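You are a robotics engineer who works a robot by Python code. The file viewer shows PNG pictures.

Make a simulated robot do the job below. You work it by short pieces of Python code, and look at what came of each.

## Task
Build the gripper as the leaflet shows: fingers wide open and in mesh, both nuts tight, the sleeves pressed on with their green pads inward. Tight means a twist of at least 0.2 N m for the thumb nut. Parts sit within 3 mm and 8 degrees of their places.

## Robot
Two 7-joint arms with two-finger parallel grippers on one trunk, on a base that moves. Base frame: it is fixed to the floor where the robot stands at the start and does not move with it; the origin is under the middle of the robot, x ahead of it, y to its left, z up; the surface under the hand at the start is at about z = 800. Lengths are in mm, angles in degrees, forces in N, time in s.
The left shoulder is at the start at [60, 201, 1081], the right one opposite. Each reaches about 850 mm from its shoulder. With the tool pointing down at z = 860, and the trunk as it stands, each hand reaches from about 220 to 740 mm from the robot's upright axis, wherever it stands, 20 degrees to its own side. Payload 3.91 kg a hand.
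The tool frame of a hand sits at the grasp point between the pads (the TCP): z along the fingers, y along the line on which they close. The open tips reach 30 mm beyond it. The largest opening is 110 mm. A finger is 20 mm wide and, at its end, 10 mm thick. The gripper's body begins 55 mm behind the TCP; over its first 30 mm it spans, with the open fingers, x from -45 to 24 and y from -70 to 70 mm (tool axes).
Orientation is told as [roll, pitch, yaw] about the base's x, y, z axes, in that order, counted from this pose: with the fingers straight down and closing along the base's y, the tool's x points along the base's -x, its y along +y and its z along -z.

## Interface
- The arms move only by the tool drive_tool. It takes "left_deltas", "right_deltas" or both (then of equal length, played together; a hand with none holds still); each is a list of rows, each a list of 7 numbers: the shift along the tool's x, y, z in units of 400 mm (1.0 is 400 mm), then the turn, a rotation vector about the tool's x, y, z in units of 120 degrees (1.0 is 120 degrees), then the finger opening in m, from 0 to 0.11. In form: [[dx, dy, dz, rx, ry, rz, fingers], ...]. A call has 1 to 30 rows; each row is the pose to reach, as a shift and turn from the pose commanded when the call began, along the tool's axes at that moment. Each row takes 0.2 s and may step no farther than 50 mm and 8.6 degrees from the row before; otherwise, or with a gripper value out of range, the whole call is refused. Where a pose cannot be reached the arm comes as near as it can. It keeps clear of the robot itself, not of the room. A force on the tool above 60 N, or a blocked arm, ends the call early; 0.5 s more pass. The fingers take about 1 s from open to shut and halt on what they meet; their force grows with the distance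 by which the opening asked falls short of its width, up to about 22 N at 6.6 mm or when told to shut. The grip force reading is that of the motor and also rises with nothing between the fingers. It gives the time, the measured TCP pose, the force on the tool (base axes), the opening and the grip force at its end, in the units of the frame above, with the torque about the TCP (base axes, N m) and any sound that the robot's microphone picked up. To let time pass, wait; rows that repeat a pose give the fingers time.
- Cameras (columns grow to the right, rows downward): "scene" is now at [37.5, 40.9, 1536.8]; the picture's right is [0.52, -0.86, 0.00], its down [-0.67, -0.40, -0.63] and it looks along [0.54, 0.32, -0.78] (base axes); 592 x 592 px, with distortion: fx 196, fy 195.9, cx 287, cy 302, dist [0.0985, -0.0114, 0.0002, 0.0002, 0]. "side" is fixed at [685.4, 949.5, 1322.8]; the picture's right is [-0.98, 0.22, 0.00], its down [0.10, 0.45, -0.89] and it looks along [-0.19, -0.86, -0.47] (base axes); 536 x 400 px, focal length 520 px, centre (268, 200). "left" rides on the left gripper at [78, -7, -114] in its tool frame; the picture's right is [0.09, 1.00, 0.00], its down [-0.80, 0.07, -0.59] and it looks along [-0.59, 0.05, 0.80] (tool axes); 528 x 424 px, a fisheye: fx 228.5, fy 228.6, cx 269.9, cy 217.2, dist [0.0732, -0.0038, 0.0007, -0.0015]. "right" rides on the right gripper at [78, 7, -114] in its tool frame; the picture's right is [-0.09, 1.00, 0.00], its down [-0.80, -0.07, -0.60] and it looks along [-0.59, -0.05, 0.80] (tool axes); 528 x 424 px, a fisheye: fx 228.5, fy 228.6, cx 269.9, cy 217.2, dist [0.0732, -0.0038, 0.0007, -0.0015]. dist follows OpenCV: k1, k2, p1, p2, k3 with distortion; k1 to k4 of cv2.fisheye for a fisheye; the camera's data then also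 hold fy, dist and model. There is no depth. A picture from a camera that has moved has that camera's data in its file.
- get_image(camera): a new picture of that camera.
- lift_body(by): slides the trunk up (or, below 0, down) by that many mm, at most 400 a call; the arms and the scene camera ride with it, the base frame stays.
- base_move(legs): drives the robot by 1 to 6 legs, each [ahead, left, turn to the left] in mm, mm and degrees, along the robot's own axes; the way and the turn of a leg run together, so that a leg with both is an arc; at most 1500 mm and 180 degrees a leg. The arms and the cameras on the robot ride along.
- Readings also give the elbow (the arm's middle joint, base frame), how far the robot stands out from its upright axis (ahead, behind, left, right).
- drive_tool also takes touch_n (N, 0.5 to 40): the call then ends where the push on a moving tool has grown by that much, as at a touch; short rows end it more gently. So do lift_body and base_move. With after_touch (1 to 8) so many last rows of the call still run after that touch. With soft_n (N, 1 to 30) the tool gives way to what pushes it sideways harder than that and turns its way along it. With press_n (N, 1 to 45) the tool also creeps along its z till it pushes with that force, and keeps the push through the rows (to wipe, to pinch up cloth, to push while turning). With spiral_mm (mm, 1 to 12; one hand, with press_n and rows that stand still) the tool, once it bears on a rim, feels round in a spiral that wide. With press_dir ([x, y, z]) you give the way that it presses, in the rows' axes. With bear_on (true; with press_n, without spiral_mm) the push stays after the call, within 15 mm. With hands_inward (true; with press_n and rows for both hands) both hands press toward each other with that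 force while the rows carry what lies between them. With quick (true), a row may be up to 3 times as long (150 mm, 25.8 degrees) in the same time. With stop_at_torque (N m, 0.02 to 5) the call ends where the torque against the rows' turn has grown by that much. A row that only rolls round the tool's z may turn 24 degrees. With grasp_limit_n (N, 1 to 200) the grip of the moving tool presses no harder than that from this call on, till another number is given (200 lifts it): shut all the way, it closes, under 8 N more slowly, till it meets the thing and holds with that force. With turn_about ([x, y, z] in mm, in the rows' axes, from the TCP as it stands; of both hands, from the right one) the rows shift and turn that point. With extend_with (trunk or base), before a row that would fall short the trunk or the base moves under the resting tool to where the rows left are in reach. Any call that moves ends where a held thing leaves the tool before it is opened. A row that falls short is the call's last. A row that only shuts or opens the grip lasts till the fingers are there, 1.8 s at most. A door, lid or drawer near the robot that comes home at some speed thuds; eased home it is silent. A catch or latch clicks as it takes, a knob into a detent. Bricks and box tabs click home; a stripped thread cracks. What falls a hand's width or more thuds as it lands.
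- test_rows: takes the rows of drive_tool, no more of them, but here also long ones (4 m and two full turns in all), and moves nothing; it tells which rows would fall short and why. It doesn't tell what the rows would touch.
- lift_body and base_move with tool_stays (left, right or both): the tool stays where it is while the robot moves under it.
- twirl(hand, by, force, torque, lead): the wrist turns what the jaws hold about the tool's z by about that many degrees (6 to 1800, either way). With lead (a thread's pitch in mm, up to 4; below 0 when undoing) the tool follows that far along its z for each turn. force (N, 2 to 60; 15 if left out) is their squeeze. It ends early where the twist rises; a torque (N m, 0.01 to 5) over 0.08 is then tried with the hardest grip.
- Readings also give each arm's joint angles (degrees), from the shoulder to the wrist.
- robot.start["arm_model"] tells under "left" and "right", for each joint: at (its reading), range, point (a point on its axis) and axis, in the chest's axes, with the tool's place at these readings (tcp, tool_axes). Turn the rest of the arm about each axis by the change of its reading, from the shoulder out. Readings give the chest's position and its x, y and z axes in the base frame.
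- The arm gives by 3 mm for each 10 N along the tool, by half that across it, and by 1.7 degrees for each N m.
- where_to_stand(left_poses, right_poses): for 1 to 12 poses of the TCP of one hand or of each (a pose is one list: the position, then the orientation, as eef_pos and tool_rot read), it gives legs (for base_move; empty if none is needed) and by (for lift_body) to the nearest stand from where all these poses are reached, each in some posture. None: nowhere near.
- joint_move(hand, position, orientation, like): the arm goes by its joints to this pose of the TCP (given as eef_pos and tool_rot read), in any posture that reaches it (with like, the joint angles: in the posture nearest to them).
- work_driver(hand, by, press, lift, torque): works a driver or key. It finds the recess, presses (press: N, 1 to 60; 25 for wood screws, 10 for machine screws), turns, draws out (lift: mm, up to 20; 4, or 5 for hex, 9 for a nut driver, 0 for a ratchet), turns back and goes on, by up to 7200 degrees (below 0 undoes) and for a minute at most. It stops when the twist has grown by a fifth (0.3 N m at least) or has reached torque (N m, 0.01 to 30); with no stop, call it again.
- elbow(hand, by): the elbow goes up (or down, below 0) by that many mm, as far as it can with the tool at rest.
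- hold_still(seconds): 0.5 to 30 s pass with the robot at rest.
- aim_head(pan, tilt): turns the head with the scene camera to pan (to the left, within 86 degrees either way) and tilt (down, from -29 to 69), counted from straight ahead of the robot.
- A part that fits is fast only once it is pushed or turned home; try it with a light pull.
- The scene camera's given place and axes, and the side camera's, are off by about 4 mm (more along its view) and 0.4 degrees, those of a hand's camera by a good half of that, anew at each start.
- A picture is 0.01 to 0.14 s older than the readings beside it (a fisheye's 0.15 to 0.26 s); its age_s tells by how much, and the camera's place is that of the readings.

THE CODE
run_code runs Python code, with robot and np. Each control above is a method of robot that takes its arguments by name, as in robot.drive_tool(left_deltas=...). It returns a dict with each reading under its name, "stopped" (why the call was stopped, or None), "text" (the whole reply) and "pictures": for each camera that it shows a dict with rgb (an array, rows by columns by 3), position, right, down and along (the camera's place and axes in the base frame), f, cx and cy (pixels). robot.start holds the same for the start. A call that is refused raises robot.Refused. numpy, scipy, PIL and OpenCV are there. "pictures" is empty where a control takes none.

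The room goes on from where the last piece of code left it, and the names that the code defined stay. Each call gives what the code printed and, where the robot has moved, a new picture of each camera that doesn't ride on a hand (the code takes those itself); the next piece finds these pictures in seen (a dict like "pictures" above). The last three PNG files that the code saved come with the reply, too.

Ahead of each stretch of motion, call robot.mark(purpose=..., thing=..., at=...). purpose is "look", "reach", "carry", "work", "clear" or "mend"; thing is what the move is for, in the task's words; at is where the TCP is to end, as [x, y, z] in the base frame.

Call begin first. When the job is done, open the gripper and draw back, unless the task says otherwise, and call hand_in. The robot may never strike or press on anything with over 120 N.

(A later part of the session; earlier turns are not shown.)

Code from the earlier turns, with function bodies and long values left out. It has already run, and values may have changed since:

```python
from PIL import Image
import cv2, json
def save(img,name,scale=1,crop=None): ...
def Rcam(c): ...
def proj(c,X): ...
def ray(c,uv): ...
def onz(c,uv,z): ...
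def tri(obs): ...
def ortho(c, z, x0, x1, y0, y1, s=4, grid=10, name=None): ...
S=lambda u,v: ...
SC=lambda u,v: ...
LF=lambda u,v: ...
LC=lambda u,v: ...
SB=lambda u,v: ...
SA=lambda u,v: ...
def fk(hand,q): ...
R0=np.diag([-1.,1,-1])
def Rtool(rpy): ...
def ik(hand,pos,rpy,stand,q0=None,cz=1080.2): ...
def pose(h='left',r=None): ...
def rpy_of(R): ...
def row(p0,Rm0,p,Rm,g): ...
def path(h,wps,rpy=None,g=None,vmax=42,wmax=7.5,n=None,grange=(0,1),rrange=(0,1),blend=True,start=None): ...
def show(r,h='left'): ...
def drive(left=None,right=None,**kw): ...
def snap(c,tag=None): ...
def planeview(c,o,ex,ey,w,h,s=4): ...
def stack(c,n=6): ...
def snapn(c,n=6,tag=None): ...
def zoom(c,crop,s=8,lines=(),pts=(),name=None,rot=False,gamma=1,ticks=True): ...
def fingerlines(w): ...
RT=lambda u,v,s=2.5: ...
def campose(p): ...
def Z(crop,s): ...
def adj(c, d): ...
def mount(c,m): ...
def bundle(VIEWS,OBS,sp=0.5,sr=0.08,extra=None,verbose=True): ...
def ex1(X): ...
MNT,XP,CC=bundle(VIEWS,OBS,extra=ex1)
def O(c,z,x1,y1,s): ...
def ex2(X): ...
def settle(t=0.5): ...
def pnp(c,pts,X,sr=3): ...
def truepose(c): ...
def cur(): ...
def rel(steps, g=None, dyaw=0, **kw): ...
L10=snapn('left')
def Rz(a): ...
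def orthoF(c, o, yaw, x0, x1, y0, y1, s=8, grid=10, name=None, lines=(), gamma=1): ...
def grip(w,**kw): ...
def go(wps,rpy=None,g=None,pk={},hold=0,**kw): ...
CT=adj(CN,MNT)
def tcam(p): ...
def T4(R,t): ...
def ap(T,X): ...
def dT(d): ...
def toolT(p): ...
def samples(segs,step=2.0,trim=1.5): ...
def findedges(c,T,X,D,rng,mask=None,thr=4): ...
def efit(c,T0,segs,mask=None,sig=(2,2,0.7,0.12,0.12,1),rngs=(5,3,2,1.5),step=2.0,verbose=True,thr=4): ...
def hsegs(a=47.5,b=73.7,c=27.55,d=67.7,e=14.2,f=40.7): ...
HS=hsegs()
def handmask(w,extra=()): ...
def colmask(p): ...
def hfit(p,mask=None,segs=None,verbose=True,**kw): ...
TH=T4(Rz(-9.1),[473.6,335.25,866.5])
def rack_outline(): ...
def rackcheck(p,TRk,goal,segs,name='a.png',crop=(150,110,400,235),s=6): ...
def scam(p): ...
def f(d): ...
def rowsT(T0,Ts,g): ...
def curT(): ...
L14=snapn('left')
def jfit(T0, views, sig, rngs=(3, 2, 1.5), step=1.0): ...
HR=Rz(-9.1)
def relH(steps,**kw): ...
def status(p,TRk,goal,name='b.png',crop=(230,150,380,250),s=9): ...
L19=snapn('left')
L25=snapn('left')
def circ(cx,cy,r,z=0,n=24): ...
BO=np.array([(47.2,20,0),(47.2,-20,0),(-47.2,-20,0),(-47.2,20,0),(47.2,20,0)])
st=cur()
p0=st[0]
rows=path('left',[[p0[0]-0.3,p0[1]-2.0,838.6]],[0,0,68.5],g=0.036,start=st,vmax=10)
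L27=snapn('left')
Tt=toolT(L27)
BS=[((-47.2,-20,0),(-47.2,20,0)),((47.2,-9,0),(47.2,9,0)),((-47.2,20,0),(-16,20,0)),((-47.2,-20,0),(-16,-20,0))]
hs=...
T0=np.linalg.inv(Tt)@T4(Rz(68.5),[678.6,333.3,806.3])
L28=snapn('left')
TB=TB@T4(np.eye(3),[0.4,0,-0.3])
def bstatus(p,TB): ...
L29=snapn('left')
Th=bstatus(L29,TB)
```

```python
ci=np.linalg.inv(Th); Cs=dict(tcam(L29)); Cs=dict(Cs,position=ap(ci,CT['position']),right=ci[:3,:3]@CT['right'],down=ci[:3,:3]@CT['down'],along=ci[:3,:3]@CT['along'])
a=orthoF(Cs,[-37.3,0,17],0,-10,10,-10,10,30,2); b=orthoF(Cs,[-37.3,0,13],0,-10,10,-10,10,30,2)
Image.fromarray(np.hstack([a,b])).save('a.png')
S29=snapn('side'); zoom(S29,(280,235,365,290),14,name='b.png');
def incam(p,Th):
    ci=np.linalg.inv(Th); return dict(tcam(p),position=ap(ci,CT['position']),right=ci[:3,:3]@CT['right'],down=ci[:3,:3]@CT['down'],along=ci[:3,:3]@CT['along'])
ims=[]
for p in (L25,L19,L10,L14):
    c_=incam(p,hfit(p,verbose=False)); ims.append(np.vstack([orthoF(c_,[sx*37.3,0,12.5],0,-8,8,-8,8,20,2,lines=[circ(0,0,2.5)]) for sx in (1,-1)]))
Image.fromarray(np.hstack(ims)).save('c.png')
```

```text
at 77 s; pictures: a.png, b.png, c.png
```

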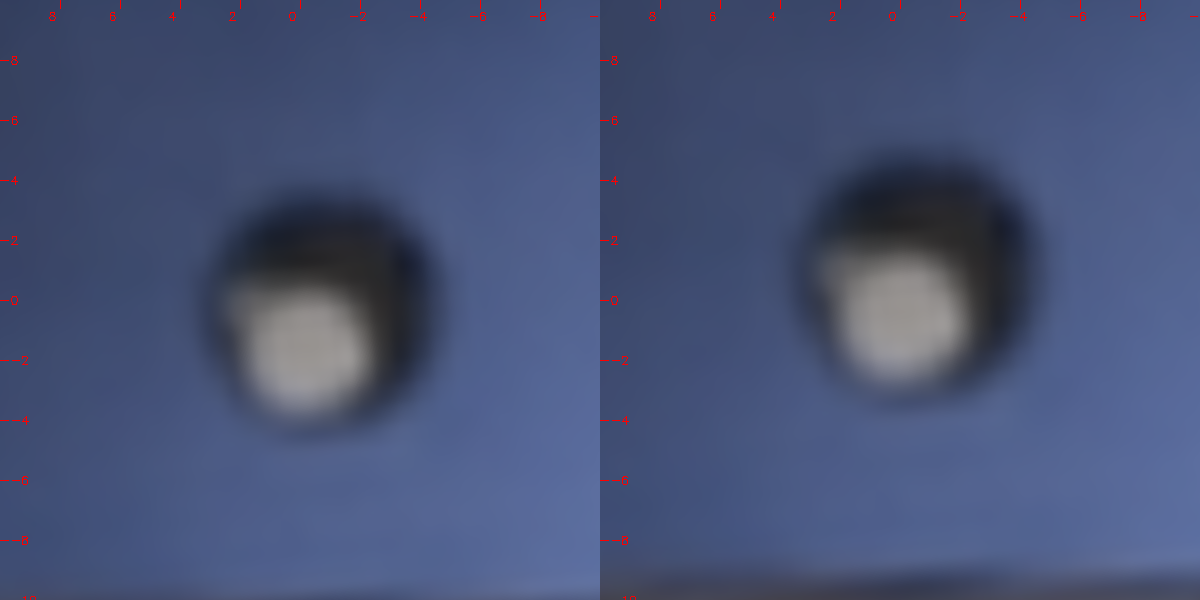

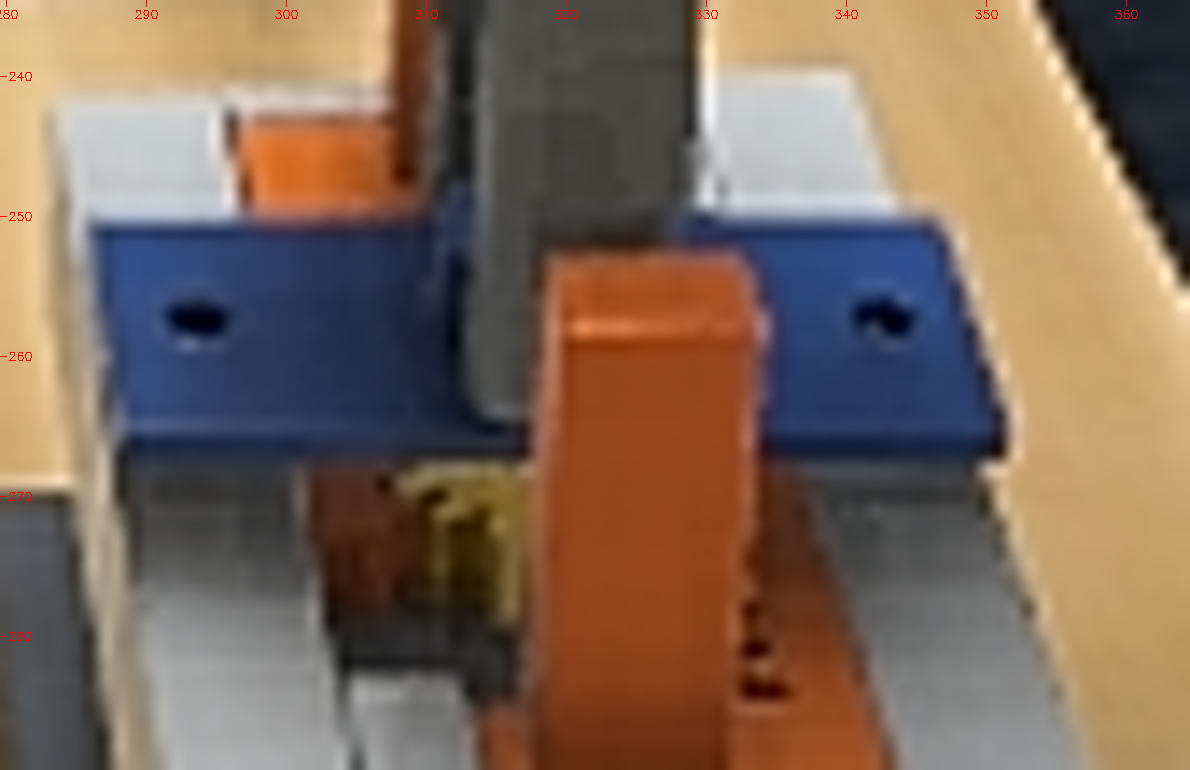

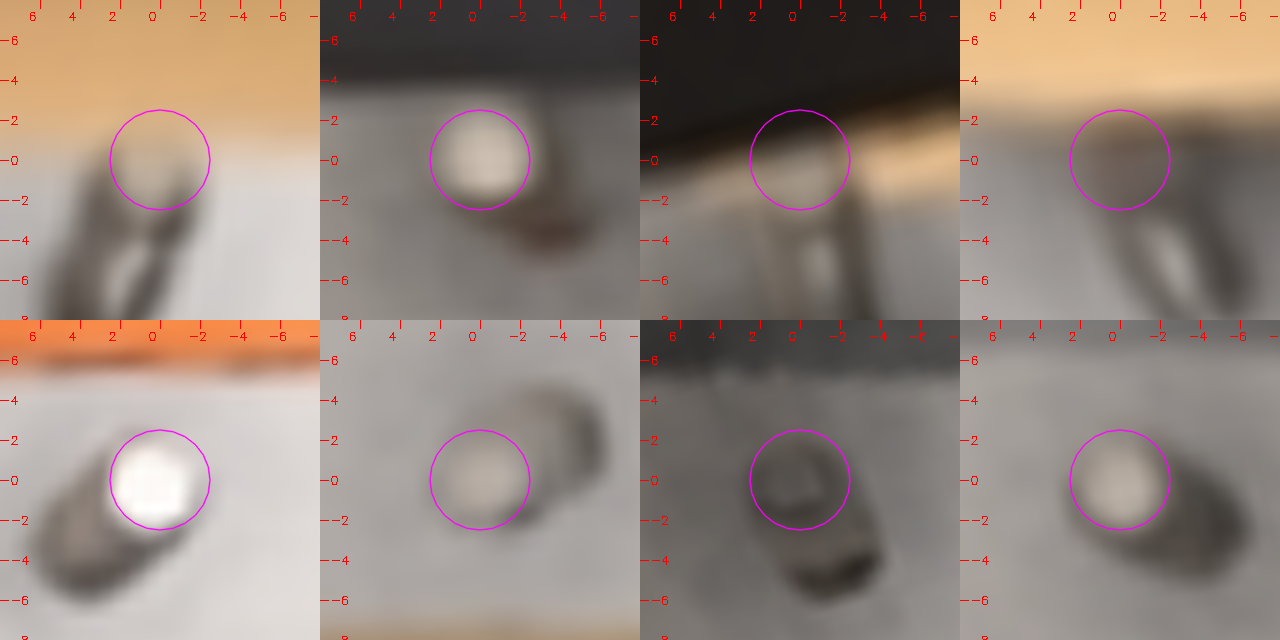

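```python
r=relH([[0.25,0.6,0.2],[0.25,0.6,-0.5]]+[[0.25,0.6,-z] for z in (2,4,6.5,9,11.5,13.5,15.5,17.5)],touch_n=4)
settle()
L30=snapn('left'); Th=bstatus(L30,TB)
```

```text
t 79.3 stopped stopped in row 8 (left hand): the force on the tool changed by as much as was asked; the commanded pose now lies on the row's line, as far along as the tool got pos [471.5, 334.0, 909.5] rot [0.3, -0.1, -9.2] F [0.2, 1.7, -0.8] T [0.07, 0.0, -0.02] w 22.7 gf 21.7 q [1.3, 21.8, -3.7, 128.7, -36.4, 33.1, 22.1]
   | left joints allow a turn about the tool's z of: [220.0, -250.0]
   | stopped in row 8 (left hand): the force on the tool changed by as much as was asked; the commanded pose now lies on the row's line, as far along as the tool got
t 79.8 stopped None pos [471.9, 334.1, 909.0] rot [-0.1, -0.1, -9.1] F [-1.5, 3.0, 0.7] T [0.06, 0.06, 0.04] w 22.7 gf 21.8 q [1.7, 21.9, -3.5, 128.5, -36.1, 32.9, 21.6]
   cam-tcp [472.36 334.6  908.62] [ 0.01 -0.09 -9.11]
efit d [-0.22 -0.37 -1.29 -0.1   0.19  0.1 ] n 113 mad 0.17 per seg [(14, 0.06), (26, -0.06), (49, 0.05), (24, -0.08)]
  housing in base [473.32 334.92 865.21] [-0.1   0.19 -9.  ]
holes in H [[ 36.62  -0.61  10.11]
 [-37.77  -0.65   9.37]]
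at 80 s; pictures: scene, side, a.png
```

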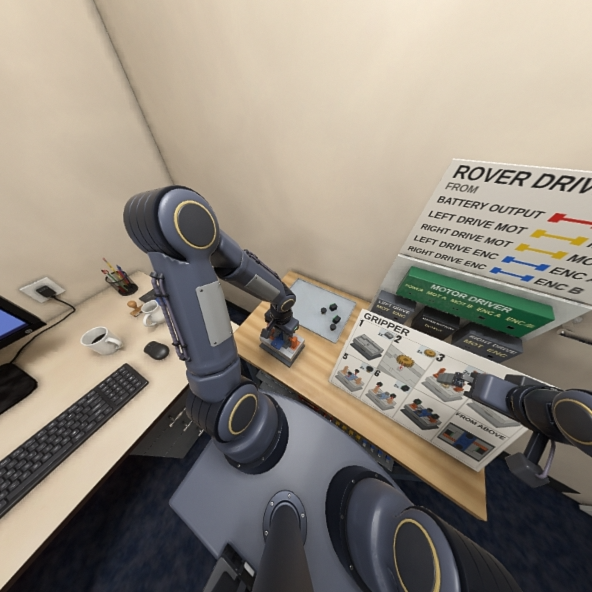

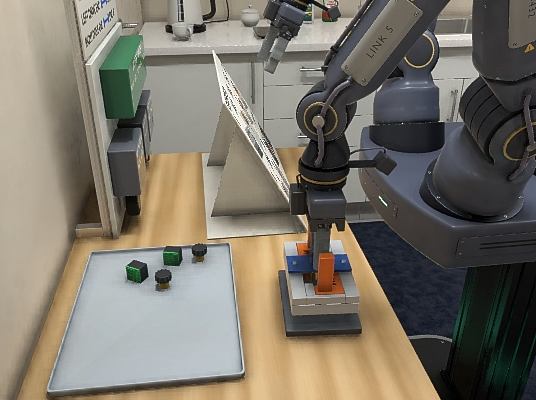

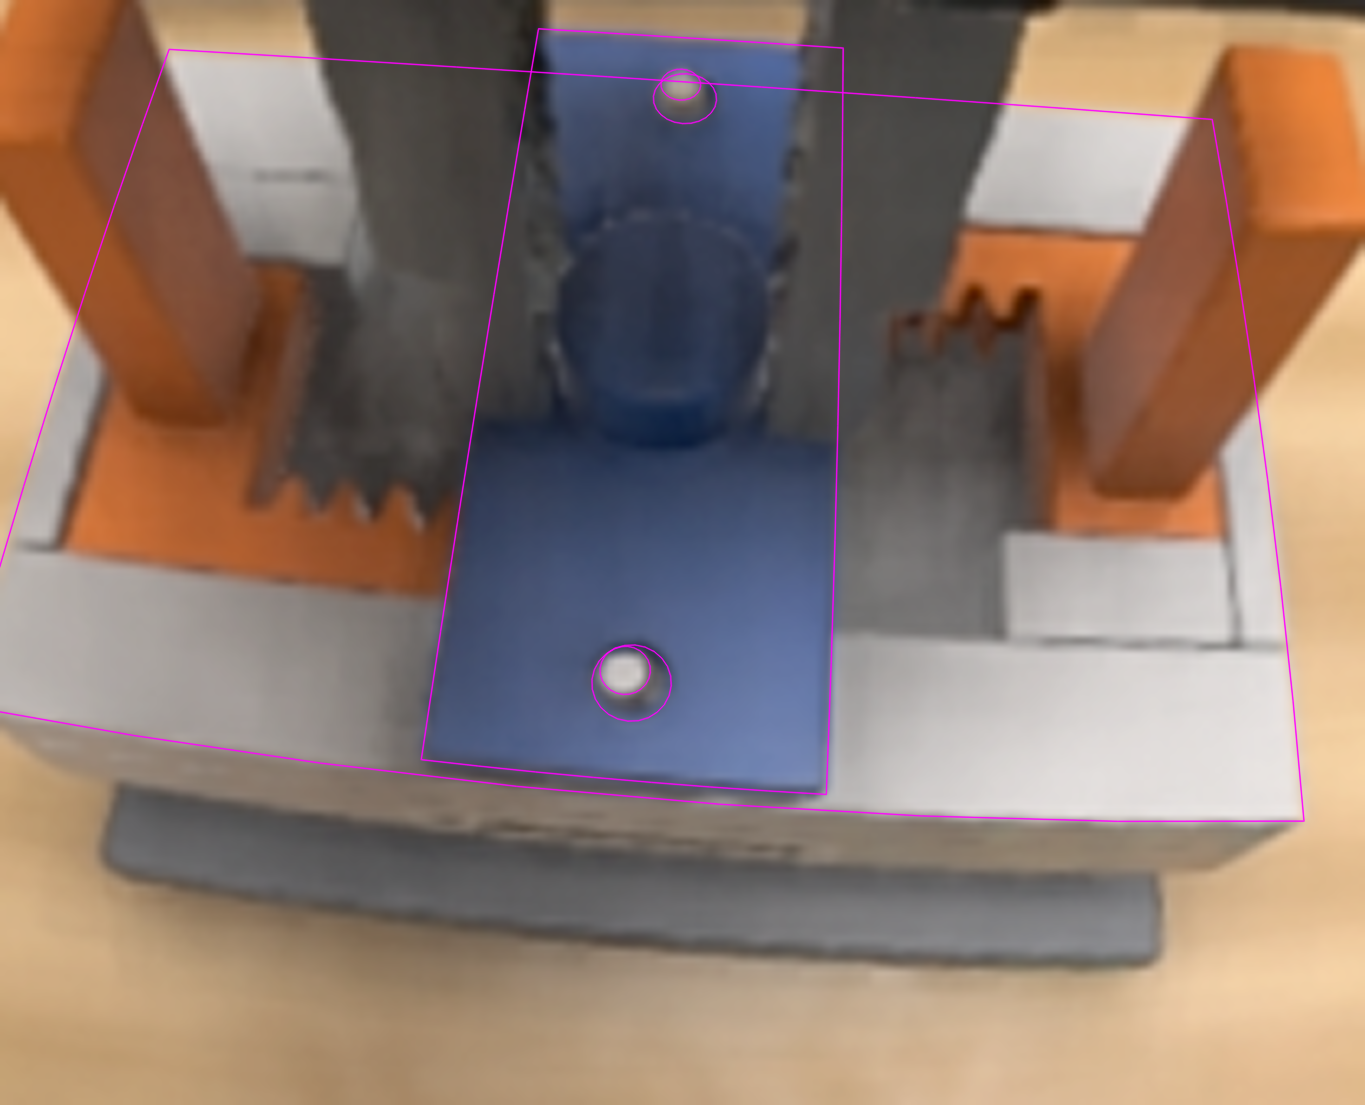

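```python
r=relH([[-0.25,0.6,-0.8]]+[[-0.3,0.8,-z] for z in (2.3,4,5.5,7,8.5,10)],touch_n=7)
settle()
L31=snapn('left'); Th=bstatus(L31,TB)
S31=snapn('side'); zoom(S31,(280,235,365,290),14,name='b.png');
```

```text
t 81.6 stopped stopped in row 6 (left hand): the force on the tool changed by as much as was asked; the commanded pose now lies on the row's line, as far along as the tool got pos [473.0, 335.5, 906.1] rot [-0.1, -0.4, -9.1] F [0.0, -0.4, -1.0] T [0.05, 0.02, 0.02] w 22.7 gf 22.3 q [2.0, 22.2, -3.8, 128.7, -36.4, 32.0, 21.5]
   | left joints allow a turn about the tool's z of: [220.0, -250.0]
   | stopped in row 6 (left hand): the force on the tool changed by as much as was asked; the commanded pose now lies on the row's line, as far along as the tool got
t 82.1 stopped None pos [471.5, 336.0, 906.5] rot [-0.1, -0.3, -9.1] F [0.1, -0.8, -0.6] T [0.0, 0.0, 0.0] w 22.7 gf 21.8 q [2.1, 22.0, -3.8, 128.8, -36.3, 32.1, 21.3]
   cam-tcp [471.06 336.4  906.3 ] [-0.09 -0.34 -9.1 ]
efit d [-1.8  -0.01 -0.56 -0.07  0.19  0.  ] n 112 mad 0.15 per seg [(14, 0.1), (25, -0.02), (50, -0.02), (23, -0.11)]
  housing in base [471.82 335.53 865.94] [-0.07  0.19 -9.1 ]
holes in H [[ 36.79   0.62   7.24]
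 [-37.6    0.45   6.18]]
at 82 s; pictures: scene, side, a.png, b.png
```

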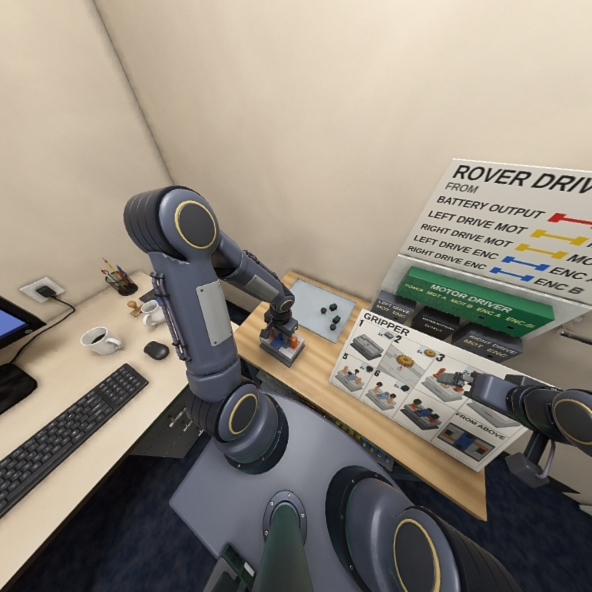

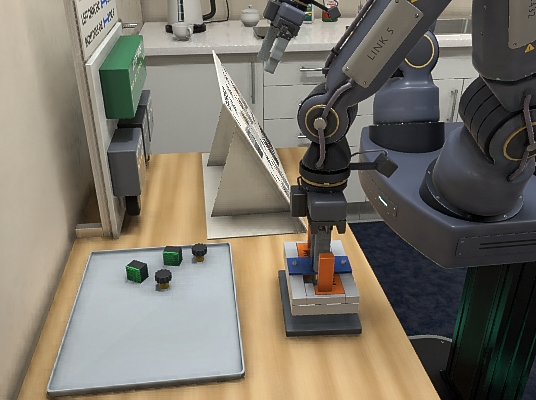

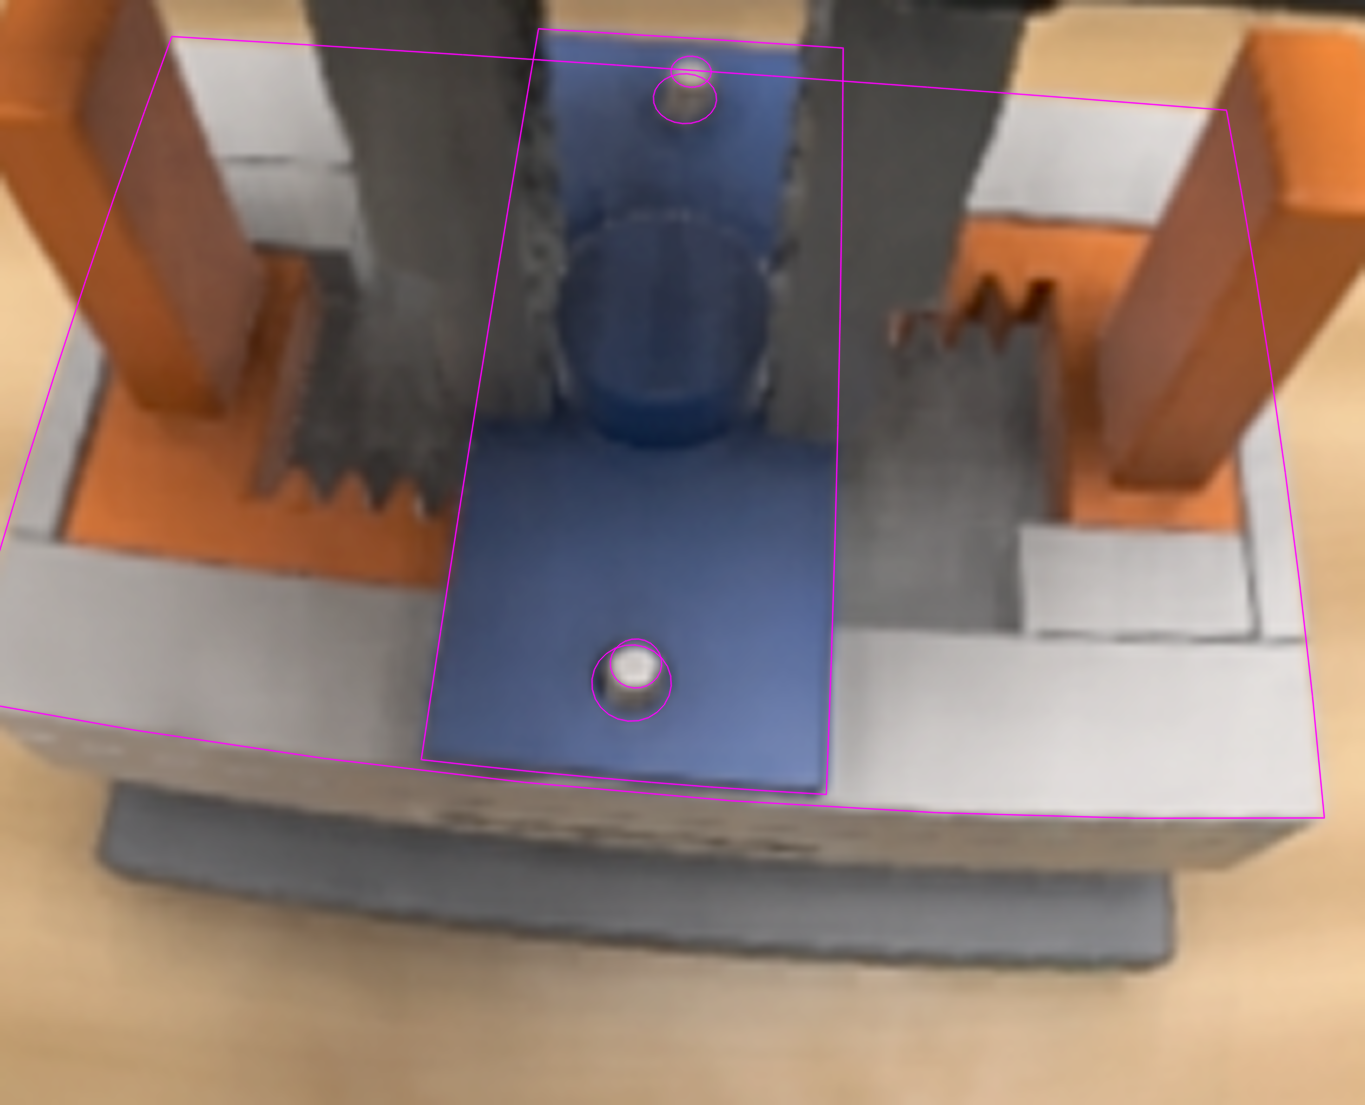

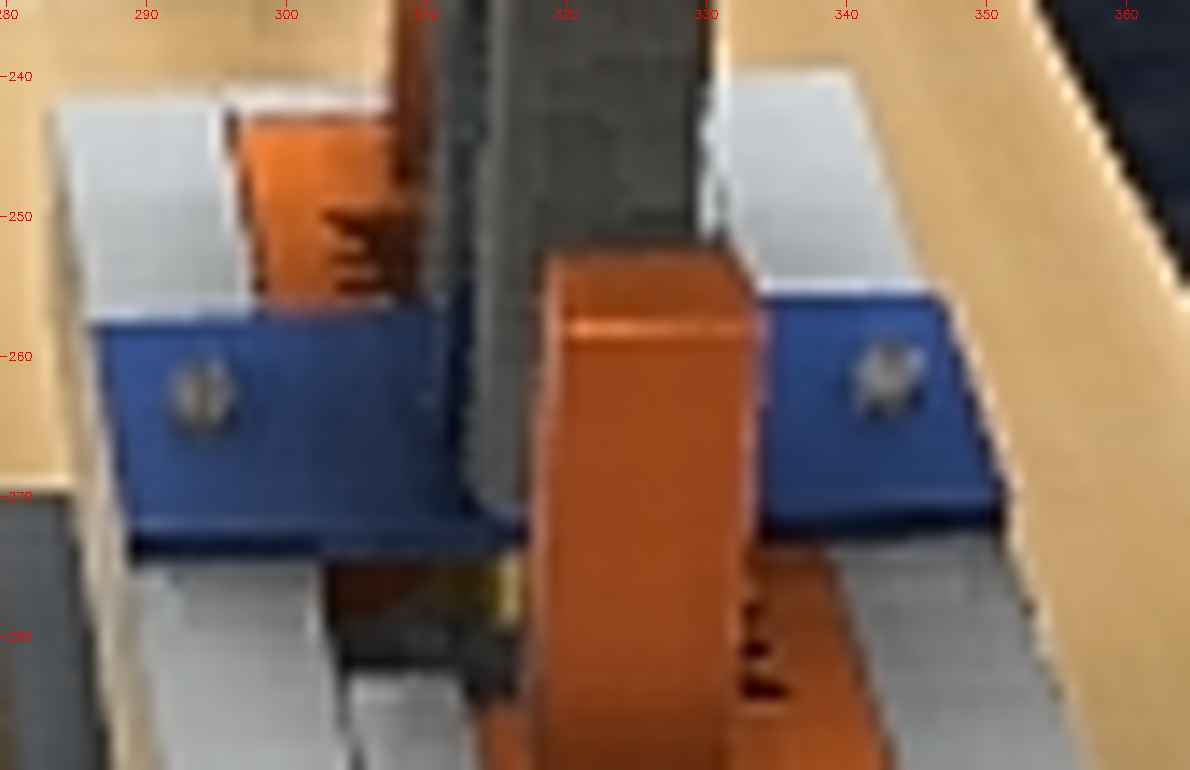

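```python
p0,Rm=cur()
rows=[row(p0,Rm,p0+HR@np.array([0.2,-0.3,-z]),Rm,0.0) for z in (1.3,2.4,2.4)]
rows.append(rows[-1][:6]+[0.034])
drive(rows)
robot.mark(purpose='reach',thing='first thumb nut',at=[703.7,244,848])
go([[476,335,955],[670,258,935],[703.7,244,872]],[0,0,-12.4],g=0.04,pk=dict(rrange=(0.2,0.9)))
settle()
L32=snapn('left'); S32=snapn('side')
orthoF(mount(L32,MNT),[703.7,244,827.7],0,-25,25,-25,25,16,5,'a.png',lines=[circ(0,0,13)])
print(campose(L32)[0])
zoom(S32,(275,200,370,322),8,name='b.png');
save(np.rot90(L32['rgb'],2),'c.png',2)
```

```text
t 83.3 stopped None pos [472.2, 333.9, 905.1] rot [0.0, -0.3, -9.1] F [-0.2, 0.6, 4.2] T [0.02, 0.08, 0.01] w 33.5 gf 0.0 q [1.7, 22.4, -4.0, 128.8, -36.7, 31.9, 21.9]
   | left joints allow a turn about the tool's z of: [220.0, -250.0]
t 85.7 stopped None pos [703.6, 243.8, 871.2] rot [-0.1, 0.0, -12.1] F [0.1, 0.3, 0.3] T [-0.04, 0.0, 0.01] w 39.5 gf 0.0 q [-2.3, 56.2, 2.0, 74.8, -27.2, 53.3, 13.0]
   | left joints allow a turn about the tool's z of: [200.0, -210.0]
   tcp [703.64 243.83 871.94] [ -0.07  -0.03 -12.11] target [703.7 244.  872. ] [0, 0, -12.4] rows 10
t 86.2 stopped None pos [703.4, 244.0, 871.5] rot [-0.1, -0.1, -12.1] F [-0.1, 0.0, 0.5] T [0.01, -0.01, 0.02] w 39.5 gf 0.1 q [-2.3, 56.1, 1.9, 75.0, -27.2, 53.2, 13.0]
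   cam-tcp [703.4  244.01 872.26] [ -0.07  -0.13 -12.12]
[703.39369988 244.02906978 873.02519907]
at 86 s; pictures: scene, side, a.png, b.png, c.png
```

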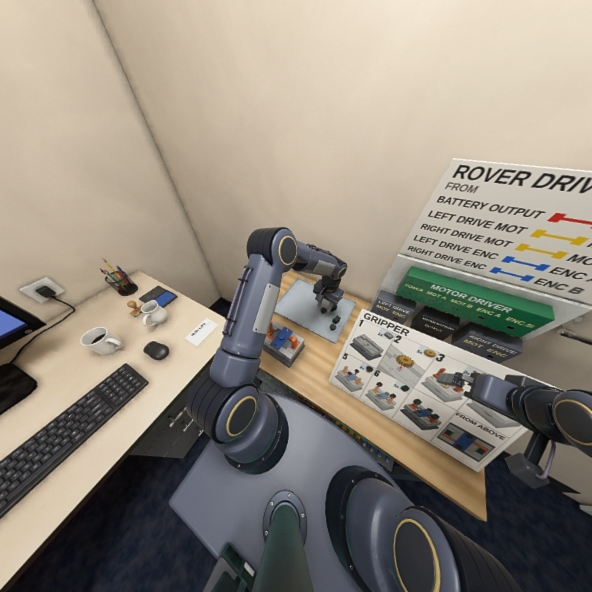

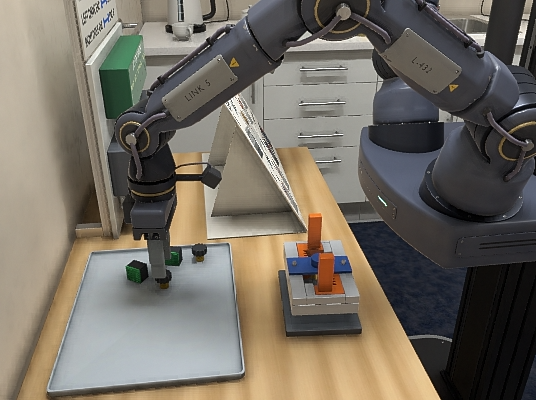

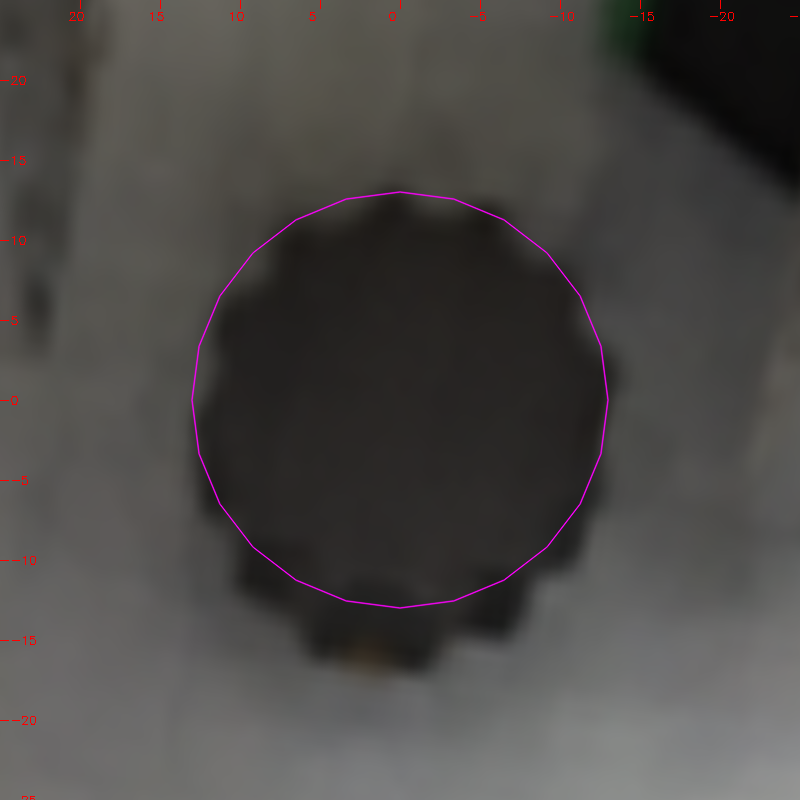

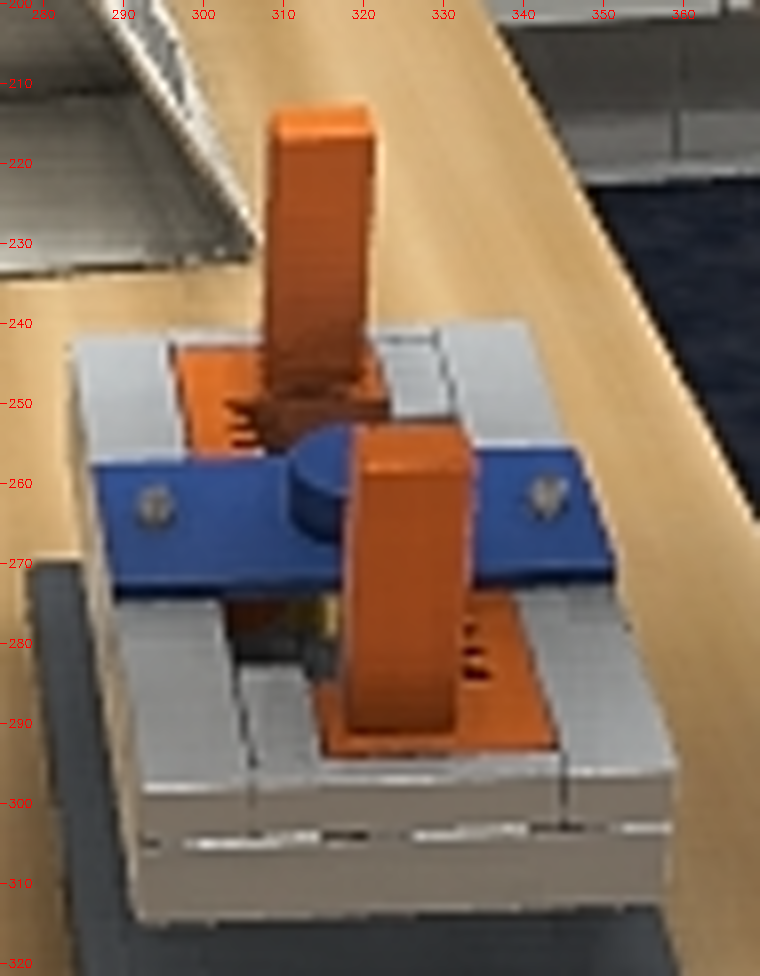

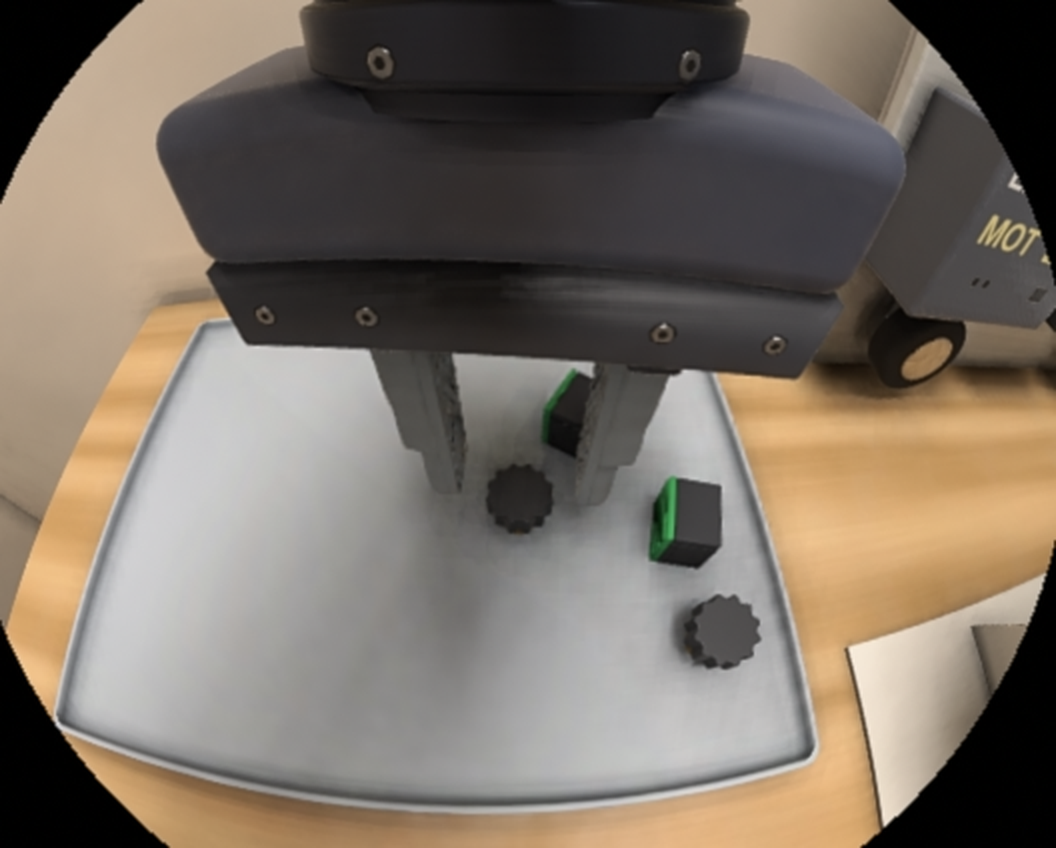

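```python
st=cur(); p0=st[0]
rows=path('left',[[p0[0]+0.5,p0[1]-0.5,848.2]],[0,0,-12.4],g=0.036,start=st,vmax=10)
rows.append(rows[-1]); rows.append(rows[-1][:6]+[0.0])
r=drive(rows); print(cur()[0],rpy_of(cur()[1]))
L33=snapn('left'); Tt=toolT(L33)
def toolview(p,z,name=None,r=22,s=16,lines=(),gamma=0.5):
    # top view in the tool's axes at depth z: up = away from the camera (-x tool), left = +y tool
    c=incam(p,T4(R0,[0,0,0])); return orthoF(c,[0,0,-z],0,-r,r,-r,r,s,5,name,lines=lines,gamma=gamma)
zt=Tt[2,3]-827.7; print('nut top depth',zt)
toolview(L33,zt,'a.png',lines=[circ(0,0,13)]);
```

```text
t 87.7 stopped None pos [704.7, 243.6, 847.5] rot [-0.2, -0.1, -12.7] F [0.0, 0.3, -0.5] T [0.01, -0.04, -0.02] w 24.4 gf 21.3 q [-1.6, 59.1, 1.5, 74.1, -27.6, 51.0, 12.6]
   | left joints allow a turn about the tool's z of: [200.0, -210.0]
[705.30866731 244.08064704 847.61557273] [ -0.12673632  -0.06355624 -12.67080241]
nut top depth 19.915572729740916
at 88 s; pictures: scene, side, a.png
```

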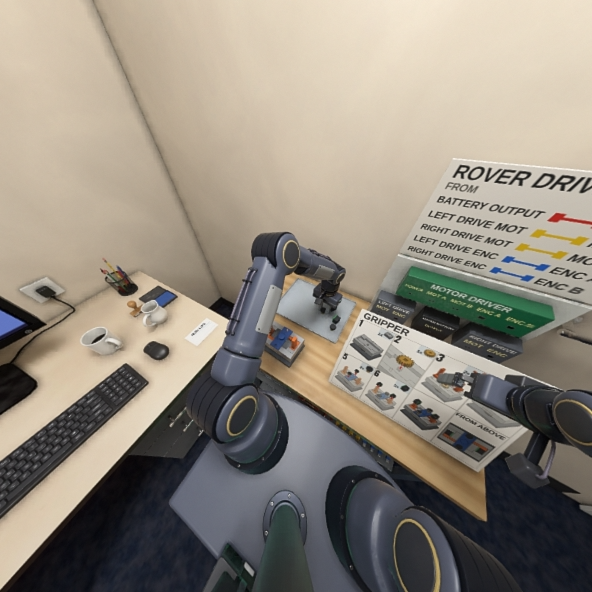

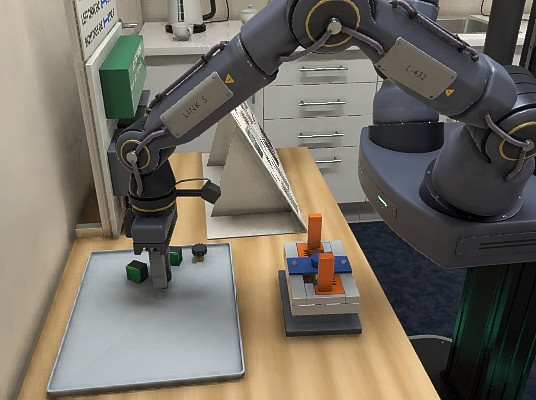

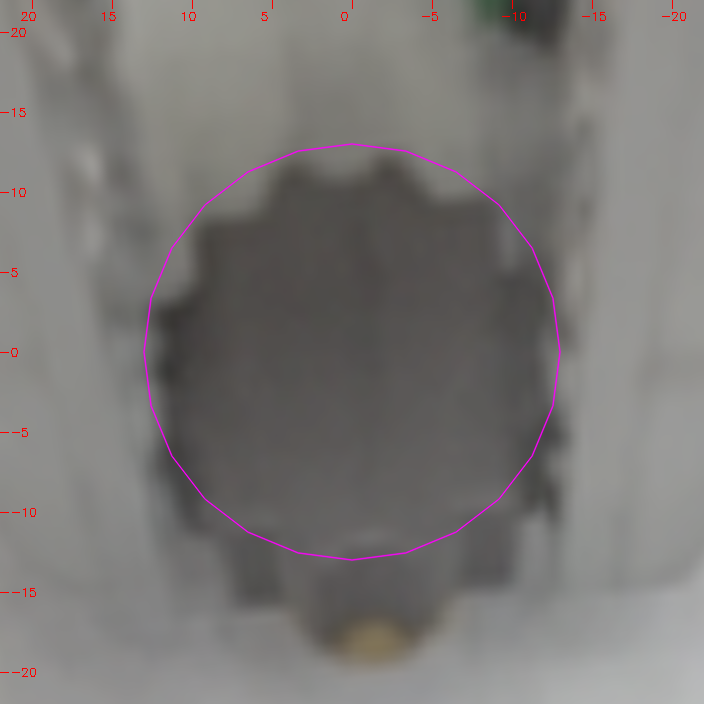

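```python
robot.mark(purpose='carry',thing='first thumb nut',at=[511,329.3,923])
go([[702,245,945],[530,321,965],[511,329.3,938]],[0,0,-9.1],pk=dict(rrange=(0.2,0.9)))
settle()
L34=snapn('left')
def occl(Tt):
    # picture mask of the posts, sleeves and bridge on the housing
    m=np.zeros((424,528),np.uint8); Th=np.linalg.inv(Tt)@TH
    for G in ([(x,y,z) for x in(-14,14) for y in(46,68) for z in(0,62)],[(x,y,z) for x in(-14,14) for y in(-46,-68) for z in(0,62)],[(x,y,z) for x in(-48,48) for y in(-21,21) for z in(0,4)],[(x,y,z) for x in(-51,51) for y in(-13,13) for z in(15,31)]):
        cv2.fillConvexPoly(m,cv2.convexHull(np.round(proj(CT,ap(Th,G))).astype(np.int32)),1)
    return cv2.dilate(m,np.ones((7,7),np.uint8))>0
def nstatus(p,N,sx,crop=(150,40,390,240),s=5.5):
    m=np.zeros((424,528),np.uint8); cv2.fillConvexPoly(m,cv2.convexHull(np.round(proj(CT,np.r_[circ(0,0,15,19),circ(0,0,15,31),circ(0,0,9,46)])).astype(np.int32)),1)
    Th=hfit(p,occl(toolT(p))|(cv2.dilate(m,np.ones((5,5),np.uint8))>0),segs=HS[:4]+[HS[10],HS[9]],sig=(2,2,1.0,0.2,0.2,1))
    q=ap(np.linalg.inv(Th),N); print('nut bottom in H',np.round(q,2),'off stud',np.round(q-[sx*37.3,0,12.3],2))
    zoom(tcam(p),crop,s,[circ(N[0],N[1],13,N[2]-25.5),circ(N[0],N[1],7.5,N[2]),ap(Th,circ(37.3,0,2.2,12.3)),ap(Th,circ(-37.3,0,2.2,12.3))]+[ap(Th,q) for q in HS[:4]],name='a.png',rot=True,ticks=False,gamma=0.7)
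    return Th
N1=np.array([0.6,0.1,45.4])
Th=nstatus(L34,N1,1)
toolview(L34,19.9,'b.png',lines=[circ(-0.6,0.1,13)]);
```

```text
t 90.1 stopped None pos [511.4, 328.7, 936.7] rot [-0.3, 0.2, -9.2] F [0.2, 0.0, 0.8] T [0.0, 0.0, -0.01] w 24.4 gf 22.3 q [1.4, 22.3, -0.9, 119.9, -30.4, 41.4, 16.9]
   | left joints allow a turn about the tool's z of: [210.0, -240.0]
   tcp [511.33 328.32 936.16] [-0.2   0.2  -9.23] target [511.  329.3 938. ] [0, 0, -9.1] rows 9
t 90.6 stopped None pos [511.6, 328.5, 936.8] rot [-0.3, 0.2, -9.2] F [-1.1, -0.5, 0.4] T [-0.02, -0.01, 0.01] w 24.4 gf 22.0 q [1.4, 22.3, -0.8, 119.8, -30.4, 41.5, 16.8]
   cam-tcp [511.54 328.15 936.26] [-0.2   0.2  -9.24]
efit d [-0.86 -0.41 -0.85  0.13  0.21  0.01] n 129 mad 0.15 per seg [(40, 0.06), (17, -0.14), (49, 0.03), (16, 0.03), (6, -0.34), (1, -1.32)]
  housing in base [472.68 334.98 865.65] [ 0.13  0.21 -9.09]
nut bottom in H [38.6  -0.61 25.36] off stud [ 1.3  -0.61 13.06]
at 91 s; pictures: scene, side, a.png, b.png
```

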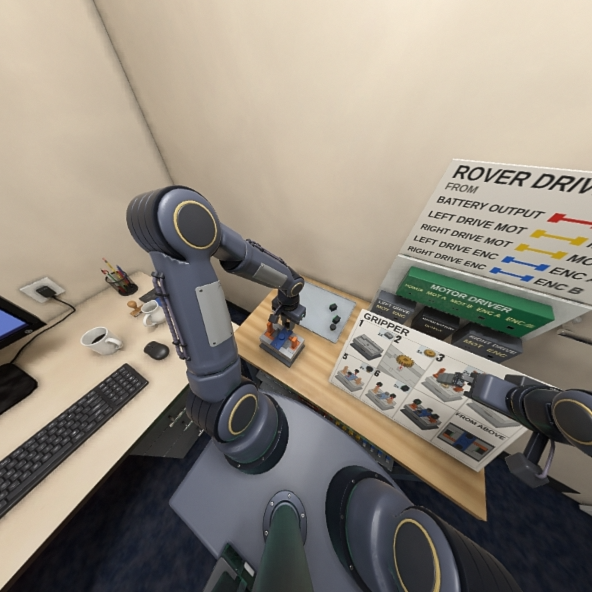

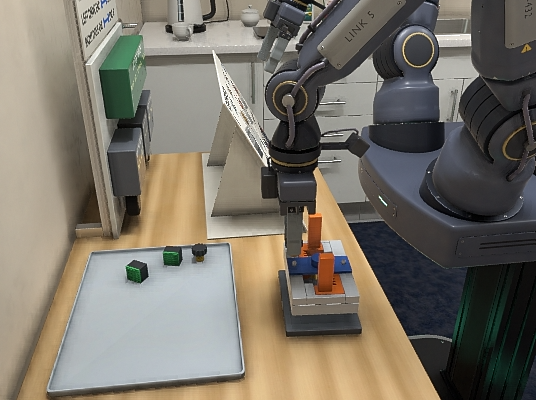

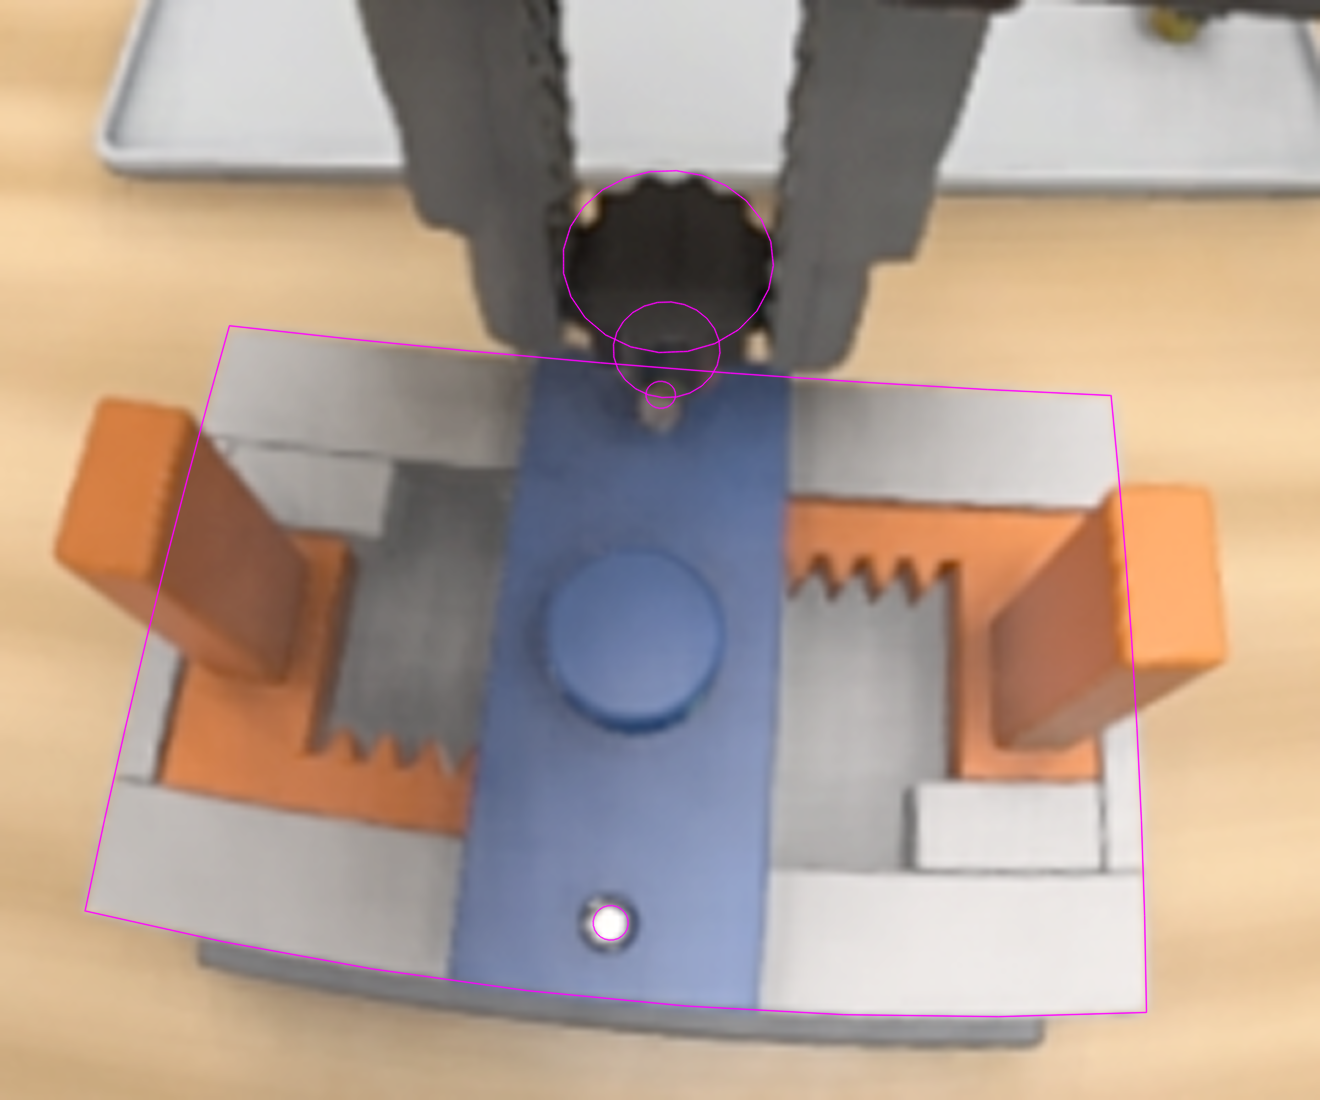

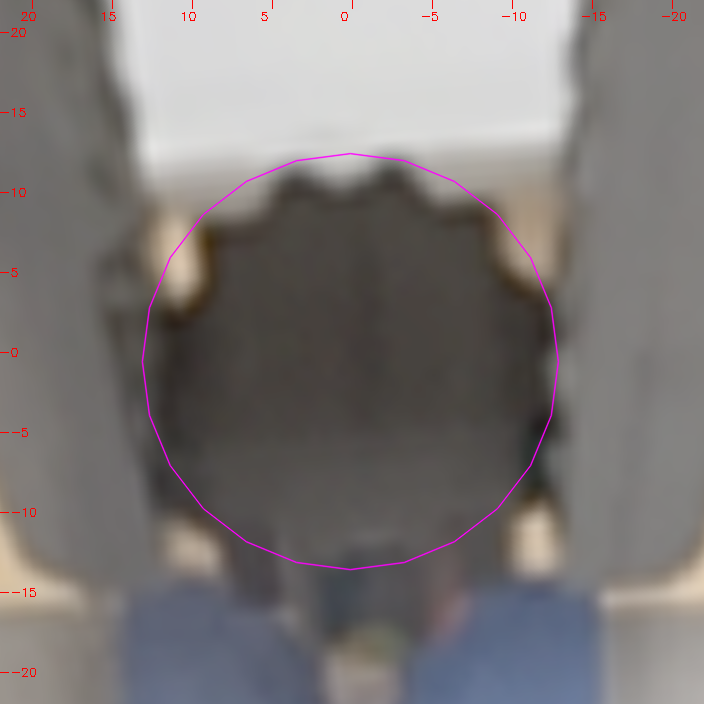

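```python
r=relH([[-0.6,0.3,-2.5],[-1.05,0.5,-6]]+[[-1.05,0.5,-z] for z in (9,11.5,13.5,15.5,17.5,19.5,21.5,23.5)],touch_n=4)
settle()
L35=snapn('left'); Th=nstatus(L35,N1,1)
S35=snapn('side'); zoom(S35,(270,225,340,285),14,name='b.png');
```

```text
t 92.7 stopped stopped in row 8 (left hand): the force on the tool changed by as much as was asked; the commanded pose now lies on the row's line, as far along as the tool got pos [511.0, 328.6, 921.3] rot [-0.2, 0.2, -9.2] F [0.7, 2.2, -1.1] T [0.01, 0.0, -0.02] w 24.5 gf 22.1 q [1.5, 24.2, -1.8, 120.6, -31.8, 38.7, 17.8]
   | left joints allow a turn about the tool's z of: [210.0, -240.0]
   | stopped in row 8 (left hand): the force on the tool changed by as much as was asked; the commanded pose now lies on the row's line, as far along as the tool got
t 93.2 stopped None pos [511.1, 328.6, 921.3] rot [0.0, 0.2, -9.2] F [0.0, 1.0, -1.1] T [0.06, -0.03, -0.02] w 24.5 gf 21.9 q [1.4, 24.2, -1.8, 120.6, -31.9, 38.7, 17.9]
   cam-tcp [510.6  328.94 921.62] [-0.01  0.2  -9.26]
efit d [-0.35 -0.54 -0.93  0.19  0.32 -0.04] n 124 mad 0.19 per seg [(36, 0.1), (16, -0.14), (49, 0.05), (16, 0.01), (6, -0.29), (1, -1.39)]
  housing in base [473.17 334.77 865.57] [ 0.19  0.32 -9.14]
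nut bottom in H [37.06  0.31 10.86] off stud [-0.24  0.31 -1.44]
at 93 s; pictures: scene, side, a.png, b.png
```

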